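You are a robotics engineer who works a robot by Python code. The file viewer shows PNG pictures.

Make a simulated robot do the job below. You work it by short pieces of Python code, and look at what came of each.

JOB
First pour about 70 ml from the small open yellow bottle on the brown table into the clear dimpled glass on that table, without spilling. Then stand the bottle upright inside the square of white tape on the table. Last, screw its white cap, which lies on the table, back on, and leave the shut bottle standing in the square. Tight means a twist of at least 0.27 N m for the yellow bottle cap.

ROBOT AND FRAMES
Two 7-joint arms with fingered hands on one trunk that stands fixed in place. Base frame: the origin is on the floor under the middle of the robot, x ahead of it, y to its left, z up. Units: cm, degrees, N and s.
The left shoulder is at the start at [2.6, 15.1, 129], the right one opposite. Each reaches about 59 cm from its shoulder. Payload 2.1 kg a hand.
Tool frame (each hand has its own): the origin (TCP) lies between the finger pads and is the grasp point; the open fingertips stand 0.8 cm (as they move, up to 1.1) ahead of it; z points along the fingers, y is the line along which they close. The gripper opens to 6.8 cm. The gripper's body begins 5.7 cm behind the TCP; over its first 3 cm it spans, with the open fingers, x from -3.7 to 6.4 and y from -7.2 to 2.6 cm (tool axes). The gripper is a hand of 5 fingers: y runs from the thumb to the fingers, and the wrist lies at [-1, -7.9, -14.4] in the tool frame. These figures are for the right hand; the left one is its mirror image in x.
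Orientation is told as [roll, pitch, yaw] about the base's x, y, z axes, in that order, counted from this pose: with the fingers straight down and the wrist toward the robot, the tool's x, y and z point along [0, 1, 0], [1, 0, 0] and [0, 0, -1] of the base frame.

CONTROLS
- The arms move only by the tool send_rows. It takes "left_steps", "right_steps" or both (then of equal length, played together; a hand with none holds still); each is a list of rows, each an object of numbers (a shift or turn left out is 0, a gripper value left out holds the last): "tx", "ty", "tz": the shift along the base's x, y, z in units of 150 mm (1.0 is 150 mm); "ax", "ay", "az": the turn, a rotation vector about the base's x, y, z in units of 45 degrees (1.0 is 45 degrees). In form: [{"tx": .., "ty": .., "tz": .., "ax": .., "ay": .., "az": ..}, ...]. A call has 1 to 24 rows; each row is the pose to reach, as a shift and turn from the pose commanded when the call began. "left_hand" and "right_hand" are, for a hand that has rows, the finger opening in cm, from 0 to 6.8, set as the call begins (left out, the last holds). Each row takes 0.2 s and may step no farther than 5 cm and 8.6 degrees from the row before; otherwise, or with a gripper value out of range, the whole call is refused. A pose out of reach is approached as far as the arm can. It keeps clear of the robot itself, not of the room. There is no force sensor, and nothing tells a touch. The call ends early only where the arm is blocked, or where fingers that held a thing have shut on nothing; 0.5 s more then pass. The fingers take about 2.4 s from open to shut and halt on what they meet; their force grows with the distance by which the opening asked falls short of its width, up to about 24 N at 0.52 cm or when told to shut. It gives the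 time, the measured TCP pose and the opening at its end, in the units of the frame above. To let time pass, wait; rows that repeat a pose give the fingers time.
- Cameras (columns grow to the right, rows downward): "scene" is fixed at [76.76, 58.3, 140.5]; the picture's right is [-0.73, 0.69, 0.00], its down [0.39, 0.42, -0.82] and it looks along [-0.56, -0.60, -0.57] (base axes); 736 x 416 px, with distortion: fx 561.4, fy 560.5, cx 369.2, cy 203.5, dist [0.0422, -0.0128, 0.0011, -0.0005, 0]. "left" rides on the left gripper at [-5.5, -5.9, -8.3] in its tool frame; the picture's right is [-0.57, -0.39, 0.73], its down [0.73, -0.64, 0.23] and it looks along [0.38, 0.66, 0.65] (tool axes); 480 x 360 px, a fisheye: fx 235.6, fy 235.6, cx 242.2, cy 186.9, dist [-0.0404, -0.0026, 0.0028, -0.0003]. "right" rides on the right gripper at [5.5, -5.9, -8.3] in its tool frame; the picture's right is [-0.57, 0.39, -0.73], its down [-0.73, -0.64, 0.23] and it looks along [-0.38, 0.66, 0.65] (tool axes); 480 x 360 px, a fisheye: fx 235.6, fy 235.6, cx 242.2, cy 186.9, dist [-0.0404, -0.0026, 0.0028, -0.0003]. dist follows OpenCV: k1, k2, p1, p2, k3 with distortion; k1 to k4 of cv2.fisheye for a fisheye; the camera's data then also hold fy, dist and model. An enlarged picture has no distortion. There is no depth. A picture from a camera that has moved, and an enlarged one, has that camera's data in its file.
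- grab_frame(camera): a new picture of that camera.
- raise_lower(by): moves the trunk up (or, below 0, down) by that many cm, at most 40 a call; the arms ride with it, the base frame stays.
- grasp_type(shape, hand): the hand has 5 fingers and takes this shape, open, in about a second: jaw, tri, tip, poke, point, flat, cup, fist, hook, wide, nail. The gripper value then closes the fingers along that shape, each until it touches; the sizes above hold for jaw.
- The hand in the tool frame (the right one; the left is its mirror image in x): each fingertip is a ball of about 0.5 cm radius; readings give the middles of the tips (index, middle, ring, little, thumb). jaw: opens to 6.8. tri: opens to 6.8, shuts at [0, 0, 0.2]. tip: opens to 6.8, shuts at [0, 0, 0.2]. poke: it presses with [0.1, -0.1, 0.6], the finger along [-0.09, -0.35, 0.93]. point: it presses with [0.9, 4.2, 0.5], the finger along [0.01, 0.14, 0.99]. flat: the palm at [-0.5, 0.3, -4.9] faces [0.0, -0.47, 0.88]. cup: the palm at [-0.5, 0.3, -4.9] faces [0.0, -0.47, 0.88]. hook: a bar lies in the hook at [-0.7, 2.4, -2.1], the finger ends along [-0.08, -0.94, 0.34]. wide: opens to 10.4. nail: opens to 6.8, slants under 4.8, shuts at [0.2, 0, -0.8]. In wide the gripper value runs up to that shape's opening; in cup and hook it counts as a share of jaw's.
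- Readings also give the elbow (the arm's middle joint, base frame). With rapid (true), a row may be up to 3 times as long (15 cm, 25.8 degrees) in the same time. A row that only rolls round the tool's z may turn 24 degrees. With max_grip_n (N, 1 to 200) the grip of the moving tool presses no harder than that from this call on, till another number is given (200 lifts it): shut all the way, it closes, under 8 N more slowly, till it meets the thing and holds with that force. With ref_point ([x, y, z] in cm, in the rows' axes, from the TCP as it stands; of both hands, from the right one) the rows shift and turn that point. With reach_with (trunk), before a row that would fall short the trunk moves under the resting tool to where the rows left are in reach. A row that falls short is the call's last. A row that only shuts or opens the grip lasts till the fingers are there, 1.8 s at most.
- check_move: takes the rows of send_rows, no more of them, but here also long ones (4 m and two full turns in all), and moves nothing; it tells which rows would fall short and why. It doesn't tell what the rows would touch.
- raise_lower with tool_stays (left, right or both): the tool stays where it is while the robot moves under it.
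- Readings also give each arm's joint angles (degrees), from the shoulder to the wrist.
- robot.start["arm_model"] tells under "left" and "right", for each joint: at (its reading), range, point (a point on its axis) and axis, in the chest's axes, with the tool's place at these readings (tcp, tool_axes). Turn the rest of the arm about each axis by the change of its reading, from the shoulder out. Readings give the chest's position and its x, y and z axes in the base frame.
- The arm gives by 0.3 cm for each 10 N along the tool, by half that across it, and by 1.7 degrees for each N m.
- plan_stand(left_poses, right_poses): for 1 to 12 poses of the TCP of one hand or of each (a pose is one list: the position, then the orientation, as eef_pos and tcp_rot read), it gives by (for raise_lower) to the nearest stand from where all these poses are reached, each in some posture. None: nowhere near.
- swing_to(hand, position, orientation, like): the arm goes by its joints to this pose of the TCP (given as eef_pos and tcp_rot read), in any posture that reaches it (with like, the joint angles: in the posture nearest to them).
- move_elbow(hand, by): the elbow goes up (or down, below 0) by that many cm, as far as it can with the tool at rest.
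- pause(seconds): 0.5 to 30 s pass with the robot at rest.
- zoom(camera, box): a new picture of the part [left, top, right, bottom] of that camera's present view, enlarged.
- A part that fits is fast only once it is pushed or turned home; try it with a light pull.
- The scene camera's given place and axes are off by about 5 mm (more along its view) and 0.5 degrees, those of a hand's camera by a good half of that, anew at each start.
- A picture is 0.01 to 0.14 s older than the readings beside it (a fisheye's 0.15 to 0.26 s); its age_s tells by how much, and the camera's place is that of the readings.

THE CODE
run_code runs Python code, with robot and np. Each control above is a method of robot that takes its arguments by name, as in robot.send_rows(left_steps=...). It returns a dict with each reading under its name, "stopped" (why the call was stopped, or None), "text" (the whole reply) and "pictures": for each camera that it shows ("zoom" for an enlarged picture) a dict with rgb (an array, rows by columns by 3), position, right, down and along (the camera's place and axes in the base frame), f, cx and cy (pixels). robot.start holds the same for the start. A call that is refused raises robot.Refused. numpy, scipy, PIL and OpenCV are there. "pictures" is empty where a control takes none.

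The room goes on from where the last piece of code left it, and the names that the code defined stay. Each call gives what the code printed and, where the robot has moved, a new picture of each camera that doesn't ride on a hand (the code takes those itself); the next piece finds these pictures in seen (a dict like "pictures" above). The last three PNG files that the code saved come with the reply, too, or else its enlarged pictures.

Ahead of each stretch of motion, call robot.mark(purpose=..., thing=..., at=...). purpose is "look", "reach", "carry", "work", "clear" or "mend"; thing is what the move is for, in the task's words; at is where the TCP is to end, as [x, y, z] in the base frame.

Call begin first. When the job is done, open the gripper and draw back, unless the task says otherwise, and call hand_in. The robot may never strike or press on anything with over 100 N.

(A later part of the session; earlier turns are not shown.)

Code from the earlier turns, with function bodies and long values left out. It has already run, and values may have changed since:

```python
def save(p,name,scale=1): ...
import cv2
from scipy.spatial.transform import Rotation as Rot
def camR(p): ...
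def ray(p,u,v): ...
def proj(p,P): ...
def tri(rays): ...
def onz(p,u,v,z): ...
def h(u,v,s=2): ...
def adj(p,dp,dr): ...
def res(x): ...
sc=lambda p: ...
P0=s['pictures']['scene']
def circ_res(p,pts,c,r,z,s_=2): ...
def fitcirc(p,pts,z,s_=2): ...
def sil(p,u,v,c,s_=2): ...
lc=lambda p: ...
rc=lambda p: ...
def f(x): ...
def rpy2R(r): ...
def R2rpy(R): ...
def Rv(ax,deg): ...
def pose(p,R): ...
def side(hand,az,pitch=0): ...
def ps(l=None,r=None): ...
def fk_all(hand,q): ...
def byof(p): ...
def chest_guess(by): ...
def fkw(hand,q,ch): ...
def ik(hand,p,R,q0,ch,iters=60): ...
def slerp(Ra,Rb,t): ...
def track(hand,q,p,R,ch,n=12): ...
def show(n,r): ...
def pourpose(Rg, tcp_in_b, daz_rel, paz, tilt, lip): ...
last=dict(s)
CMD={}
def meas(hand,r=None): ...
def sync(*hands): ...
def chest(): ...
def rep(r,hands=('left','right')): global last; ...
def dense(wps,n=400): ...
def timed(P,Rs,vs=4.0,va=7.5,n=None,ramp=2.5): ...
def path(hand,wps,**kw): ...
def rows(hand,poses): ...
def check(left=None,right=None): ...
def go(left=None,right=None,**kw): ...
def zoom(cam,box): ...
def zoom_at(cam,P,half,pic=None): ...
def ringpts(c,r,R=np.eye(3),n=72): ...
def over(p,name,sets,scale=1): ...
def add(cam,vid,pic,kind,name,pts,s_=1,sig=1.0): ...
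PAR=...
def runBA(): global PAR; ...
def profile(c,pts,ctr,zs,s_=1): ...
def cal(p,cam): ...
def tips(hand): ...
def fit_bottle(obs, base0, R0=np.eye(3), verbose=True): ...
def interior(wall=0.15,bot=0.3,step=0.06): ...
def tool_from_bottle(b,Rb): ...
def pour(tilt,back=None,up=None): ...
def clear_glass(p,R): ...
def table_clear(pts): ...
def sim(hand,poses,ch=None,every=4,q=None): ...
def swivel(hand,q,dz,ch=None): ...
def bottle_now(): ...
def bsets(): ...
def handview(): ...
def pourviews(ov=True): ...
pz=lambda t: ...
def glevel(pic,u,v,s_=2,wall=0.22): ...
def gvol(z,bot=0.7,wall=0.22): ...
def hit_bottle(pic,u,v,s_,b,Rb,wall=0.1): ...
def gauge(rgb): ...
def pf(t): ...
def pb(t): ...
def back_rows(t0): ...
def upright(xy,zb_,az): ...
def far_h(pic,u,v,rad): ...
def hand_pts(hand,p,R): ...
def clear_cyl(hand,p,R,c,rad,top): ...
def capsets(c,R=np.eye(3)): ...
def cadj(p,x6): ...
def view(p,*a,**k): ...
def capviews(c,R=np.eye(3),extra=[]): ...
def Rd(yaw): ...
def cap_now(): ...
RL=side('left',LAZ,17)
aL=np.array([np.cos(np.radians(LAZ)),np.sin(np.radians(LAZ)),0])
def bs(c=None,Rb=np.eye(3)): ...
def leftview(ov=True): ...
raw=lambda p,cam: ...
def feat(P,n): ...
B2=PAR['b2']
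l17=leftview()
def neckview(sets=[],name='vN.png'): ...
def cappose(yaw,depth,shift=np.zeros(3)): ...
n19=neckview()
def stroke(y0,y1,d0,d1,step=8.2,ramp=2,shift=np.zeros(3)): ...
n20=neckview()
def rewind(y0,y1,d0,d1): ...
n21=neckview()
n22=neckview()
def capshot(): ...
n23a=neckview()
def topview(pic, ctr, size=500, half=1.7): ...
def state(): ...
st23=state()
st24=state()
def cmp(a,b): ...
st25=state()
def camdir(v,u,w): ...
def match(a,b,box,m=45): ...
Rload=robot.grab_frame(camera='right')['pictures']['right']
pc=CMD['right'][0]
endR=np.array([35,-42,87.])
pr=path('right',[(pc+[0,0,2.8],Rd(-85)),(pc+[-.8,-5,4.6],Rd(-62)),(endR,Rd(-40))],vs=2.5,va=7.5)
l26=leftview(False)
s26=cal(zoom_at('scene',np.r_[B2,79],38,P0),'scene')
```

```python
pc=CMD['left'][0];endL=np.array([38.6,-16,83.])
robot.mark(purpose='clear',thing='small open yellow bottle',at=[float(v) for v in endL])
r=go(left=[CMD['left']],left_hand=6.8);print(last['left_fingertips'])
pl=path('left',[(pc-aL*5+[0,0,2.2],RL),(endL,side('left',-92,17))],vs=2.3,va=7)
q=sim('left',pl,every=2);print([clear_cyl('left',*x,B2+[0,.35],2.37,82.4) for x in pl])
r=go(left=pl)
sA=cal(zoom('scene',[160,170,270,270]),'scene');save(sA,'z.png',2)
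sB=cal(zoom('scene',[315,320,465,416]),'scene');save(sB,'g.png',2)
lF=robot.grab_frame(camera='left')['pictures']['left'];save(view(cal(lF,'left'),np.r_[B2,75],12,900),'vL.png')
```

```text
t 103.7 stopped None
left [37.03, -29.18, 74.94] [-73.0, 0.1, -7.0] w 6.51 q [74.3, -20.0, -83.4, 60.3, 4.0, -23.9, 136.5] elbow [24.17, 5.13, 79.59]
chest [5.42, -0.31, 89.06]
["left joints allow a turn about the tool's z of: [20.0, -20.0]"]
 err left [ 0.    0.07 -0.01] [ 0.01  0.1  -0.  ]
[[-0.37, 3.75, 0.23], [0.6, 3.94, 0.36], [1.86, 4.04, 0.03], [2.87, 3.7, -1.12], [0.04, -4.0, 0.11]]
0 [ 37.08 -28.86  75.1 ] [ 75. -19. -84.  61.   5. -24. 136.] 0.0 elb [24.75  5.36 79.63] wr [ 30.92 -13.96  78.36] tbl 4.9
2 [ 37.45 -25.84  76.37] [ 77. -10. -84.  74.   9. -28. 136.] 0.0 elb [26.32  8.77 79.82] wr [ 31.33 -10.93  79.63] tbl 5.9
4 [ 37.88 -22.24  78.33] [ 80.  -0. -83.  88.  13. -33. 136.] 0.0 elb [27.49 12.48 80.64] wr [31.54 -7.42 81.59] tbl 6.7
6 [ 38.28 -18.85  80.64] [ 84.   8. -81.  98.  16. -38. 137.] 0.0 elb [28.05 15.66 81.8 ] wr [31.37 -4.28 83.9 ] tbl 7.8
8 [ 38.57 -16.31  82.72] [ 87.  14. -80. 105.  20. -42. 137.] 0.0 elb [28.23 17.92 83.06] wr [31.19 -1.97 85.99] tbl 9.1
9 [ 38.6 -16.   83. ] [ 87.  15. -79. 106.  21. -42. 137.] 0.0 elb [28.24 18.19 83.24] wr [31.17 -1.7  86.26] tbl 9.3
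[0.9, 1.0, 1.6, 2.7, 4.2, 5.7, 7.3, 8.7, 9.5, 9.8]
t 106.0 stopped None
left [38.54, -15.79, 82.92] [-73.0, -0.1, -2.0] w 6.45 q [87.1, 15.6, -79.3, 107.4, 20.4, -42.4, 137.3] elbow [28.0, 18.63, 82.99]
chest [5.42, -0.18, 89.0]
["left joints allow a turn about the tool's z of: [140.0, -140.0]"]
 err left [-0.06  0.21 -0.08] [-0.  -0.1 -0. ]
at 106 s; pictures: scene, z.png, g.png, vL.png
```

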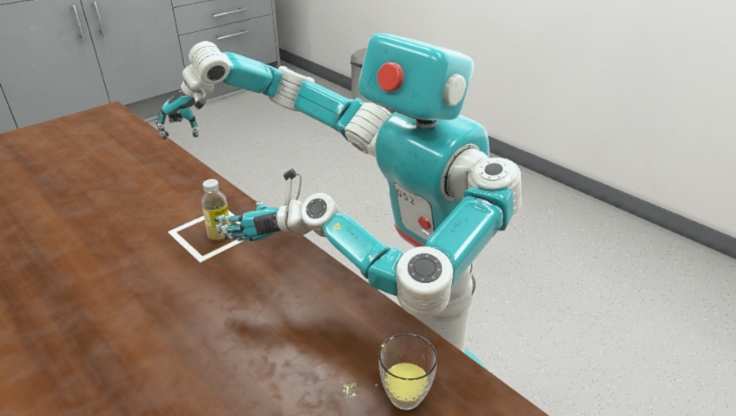

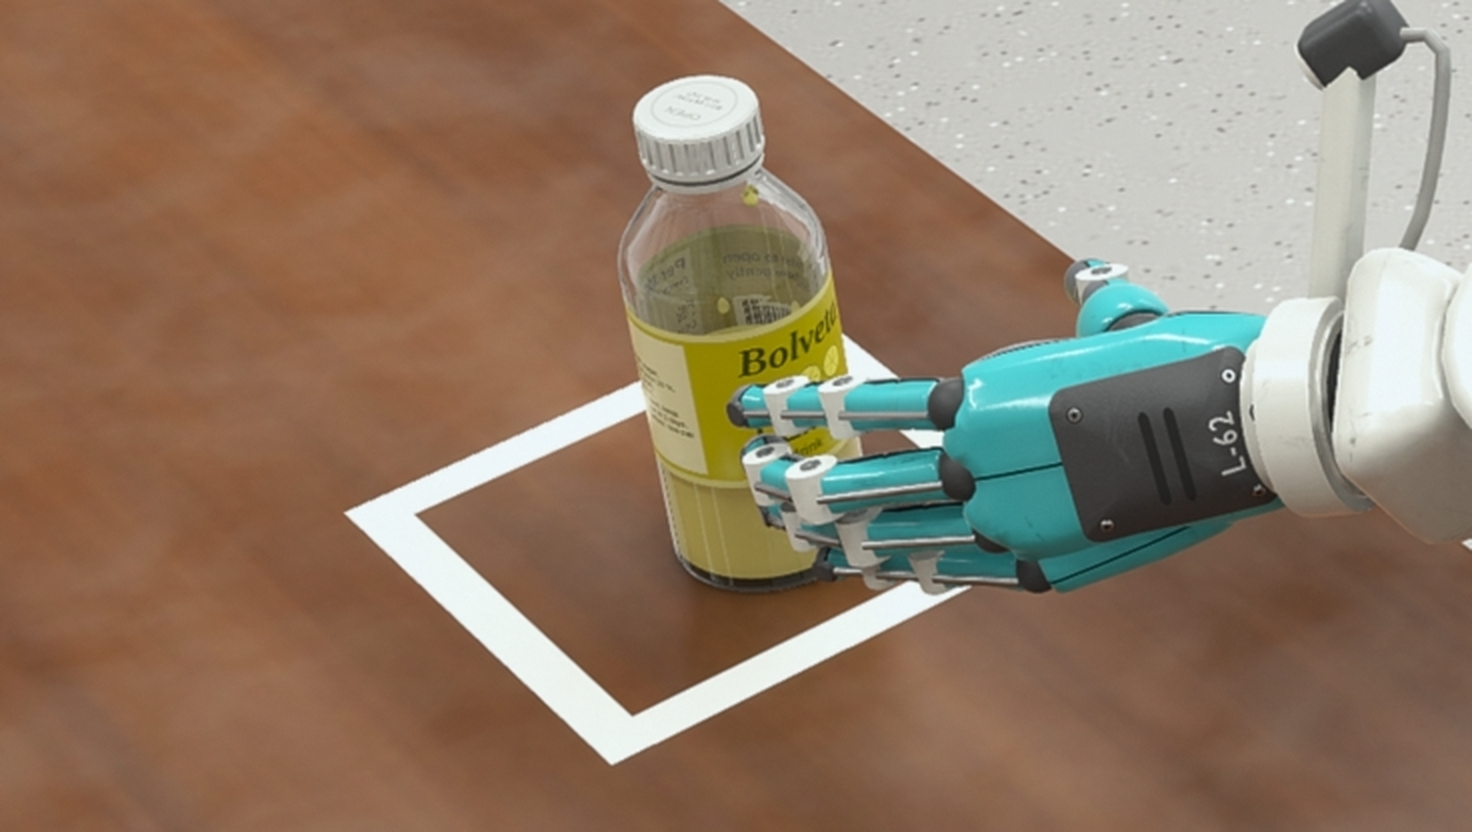

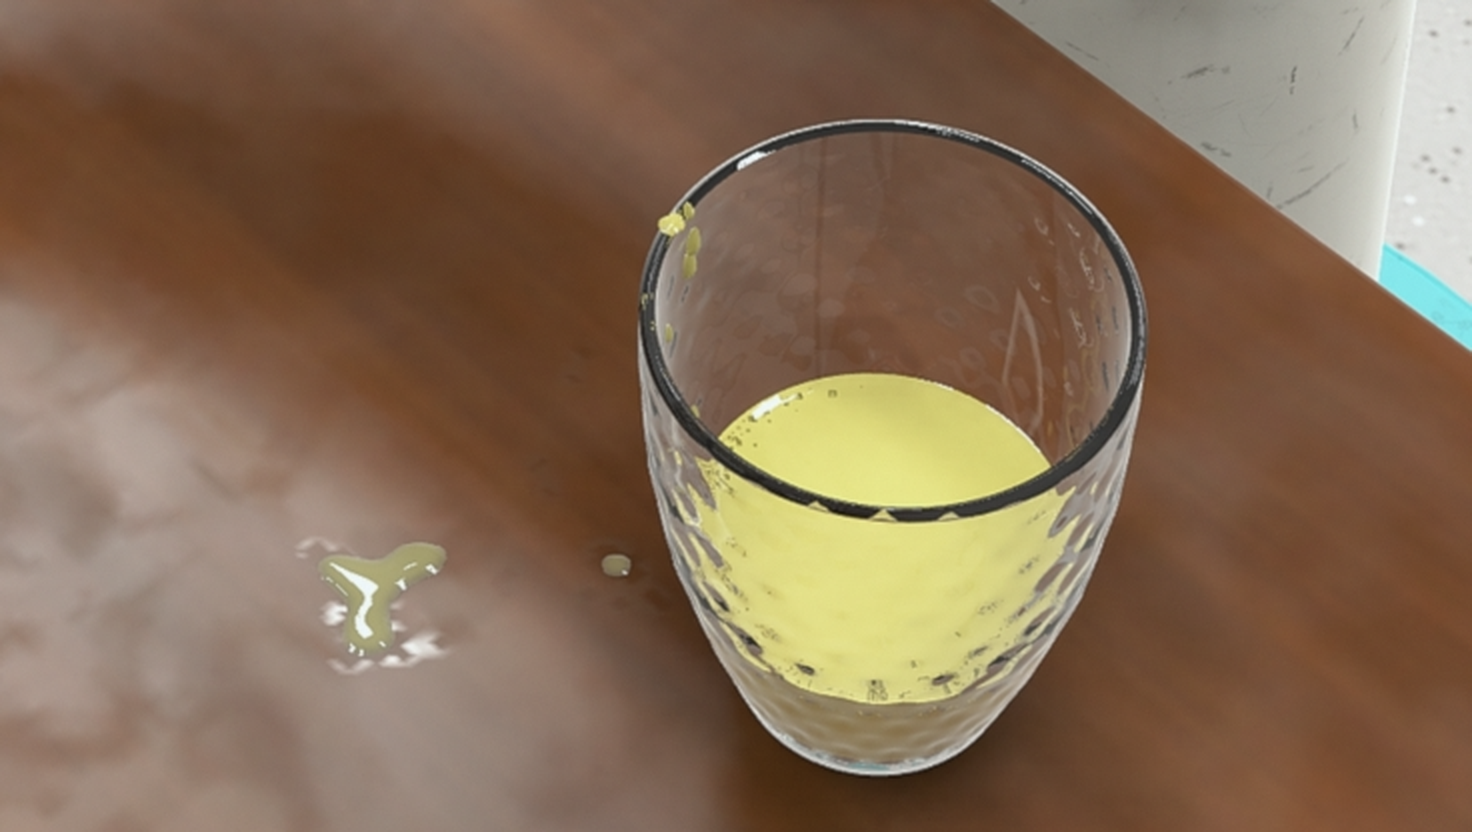

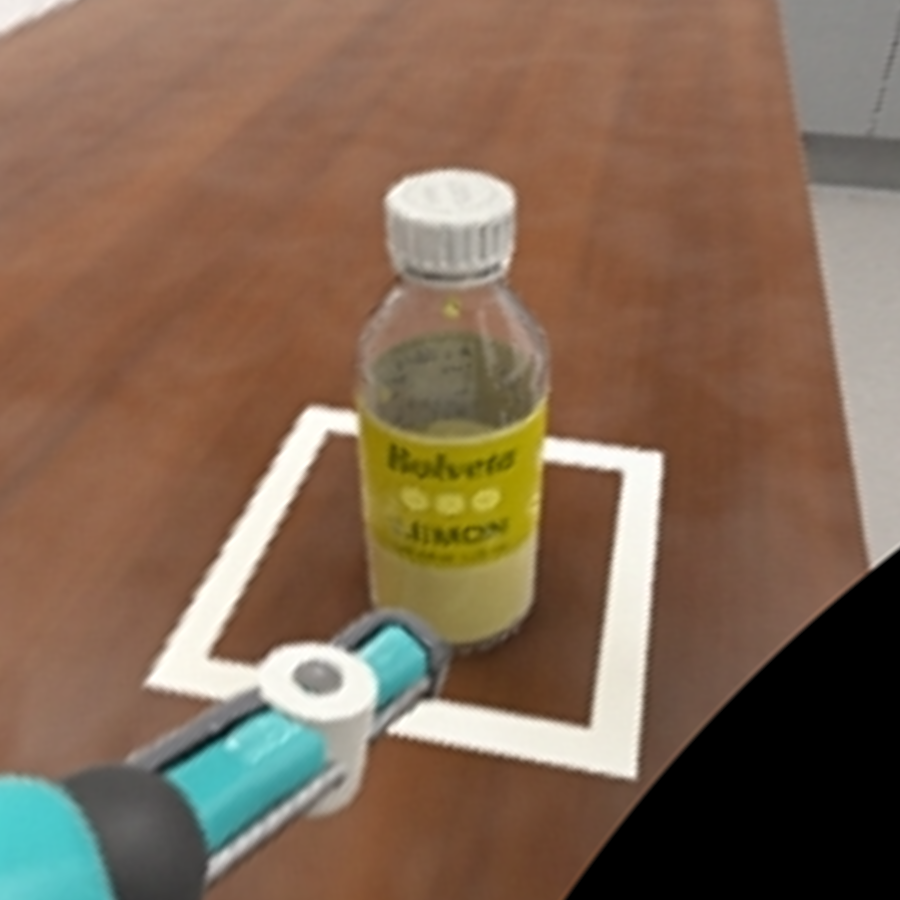

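Request:
hand_in()

```text
Handed in.
```

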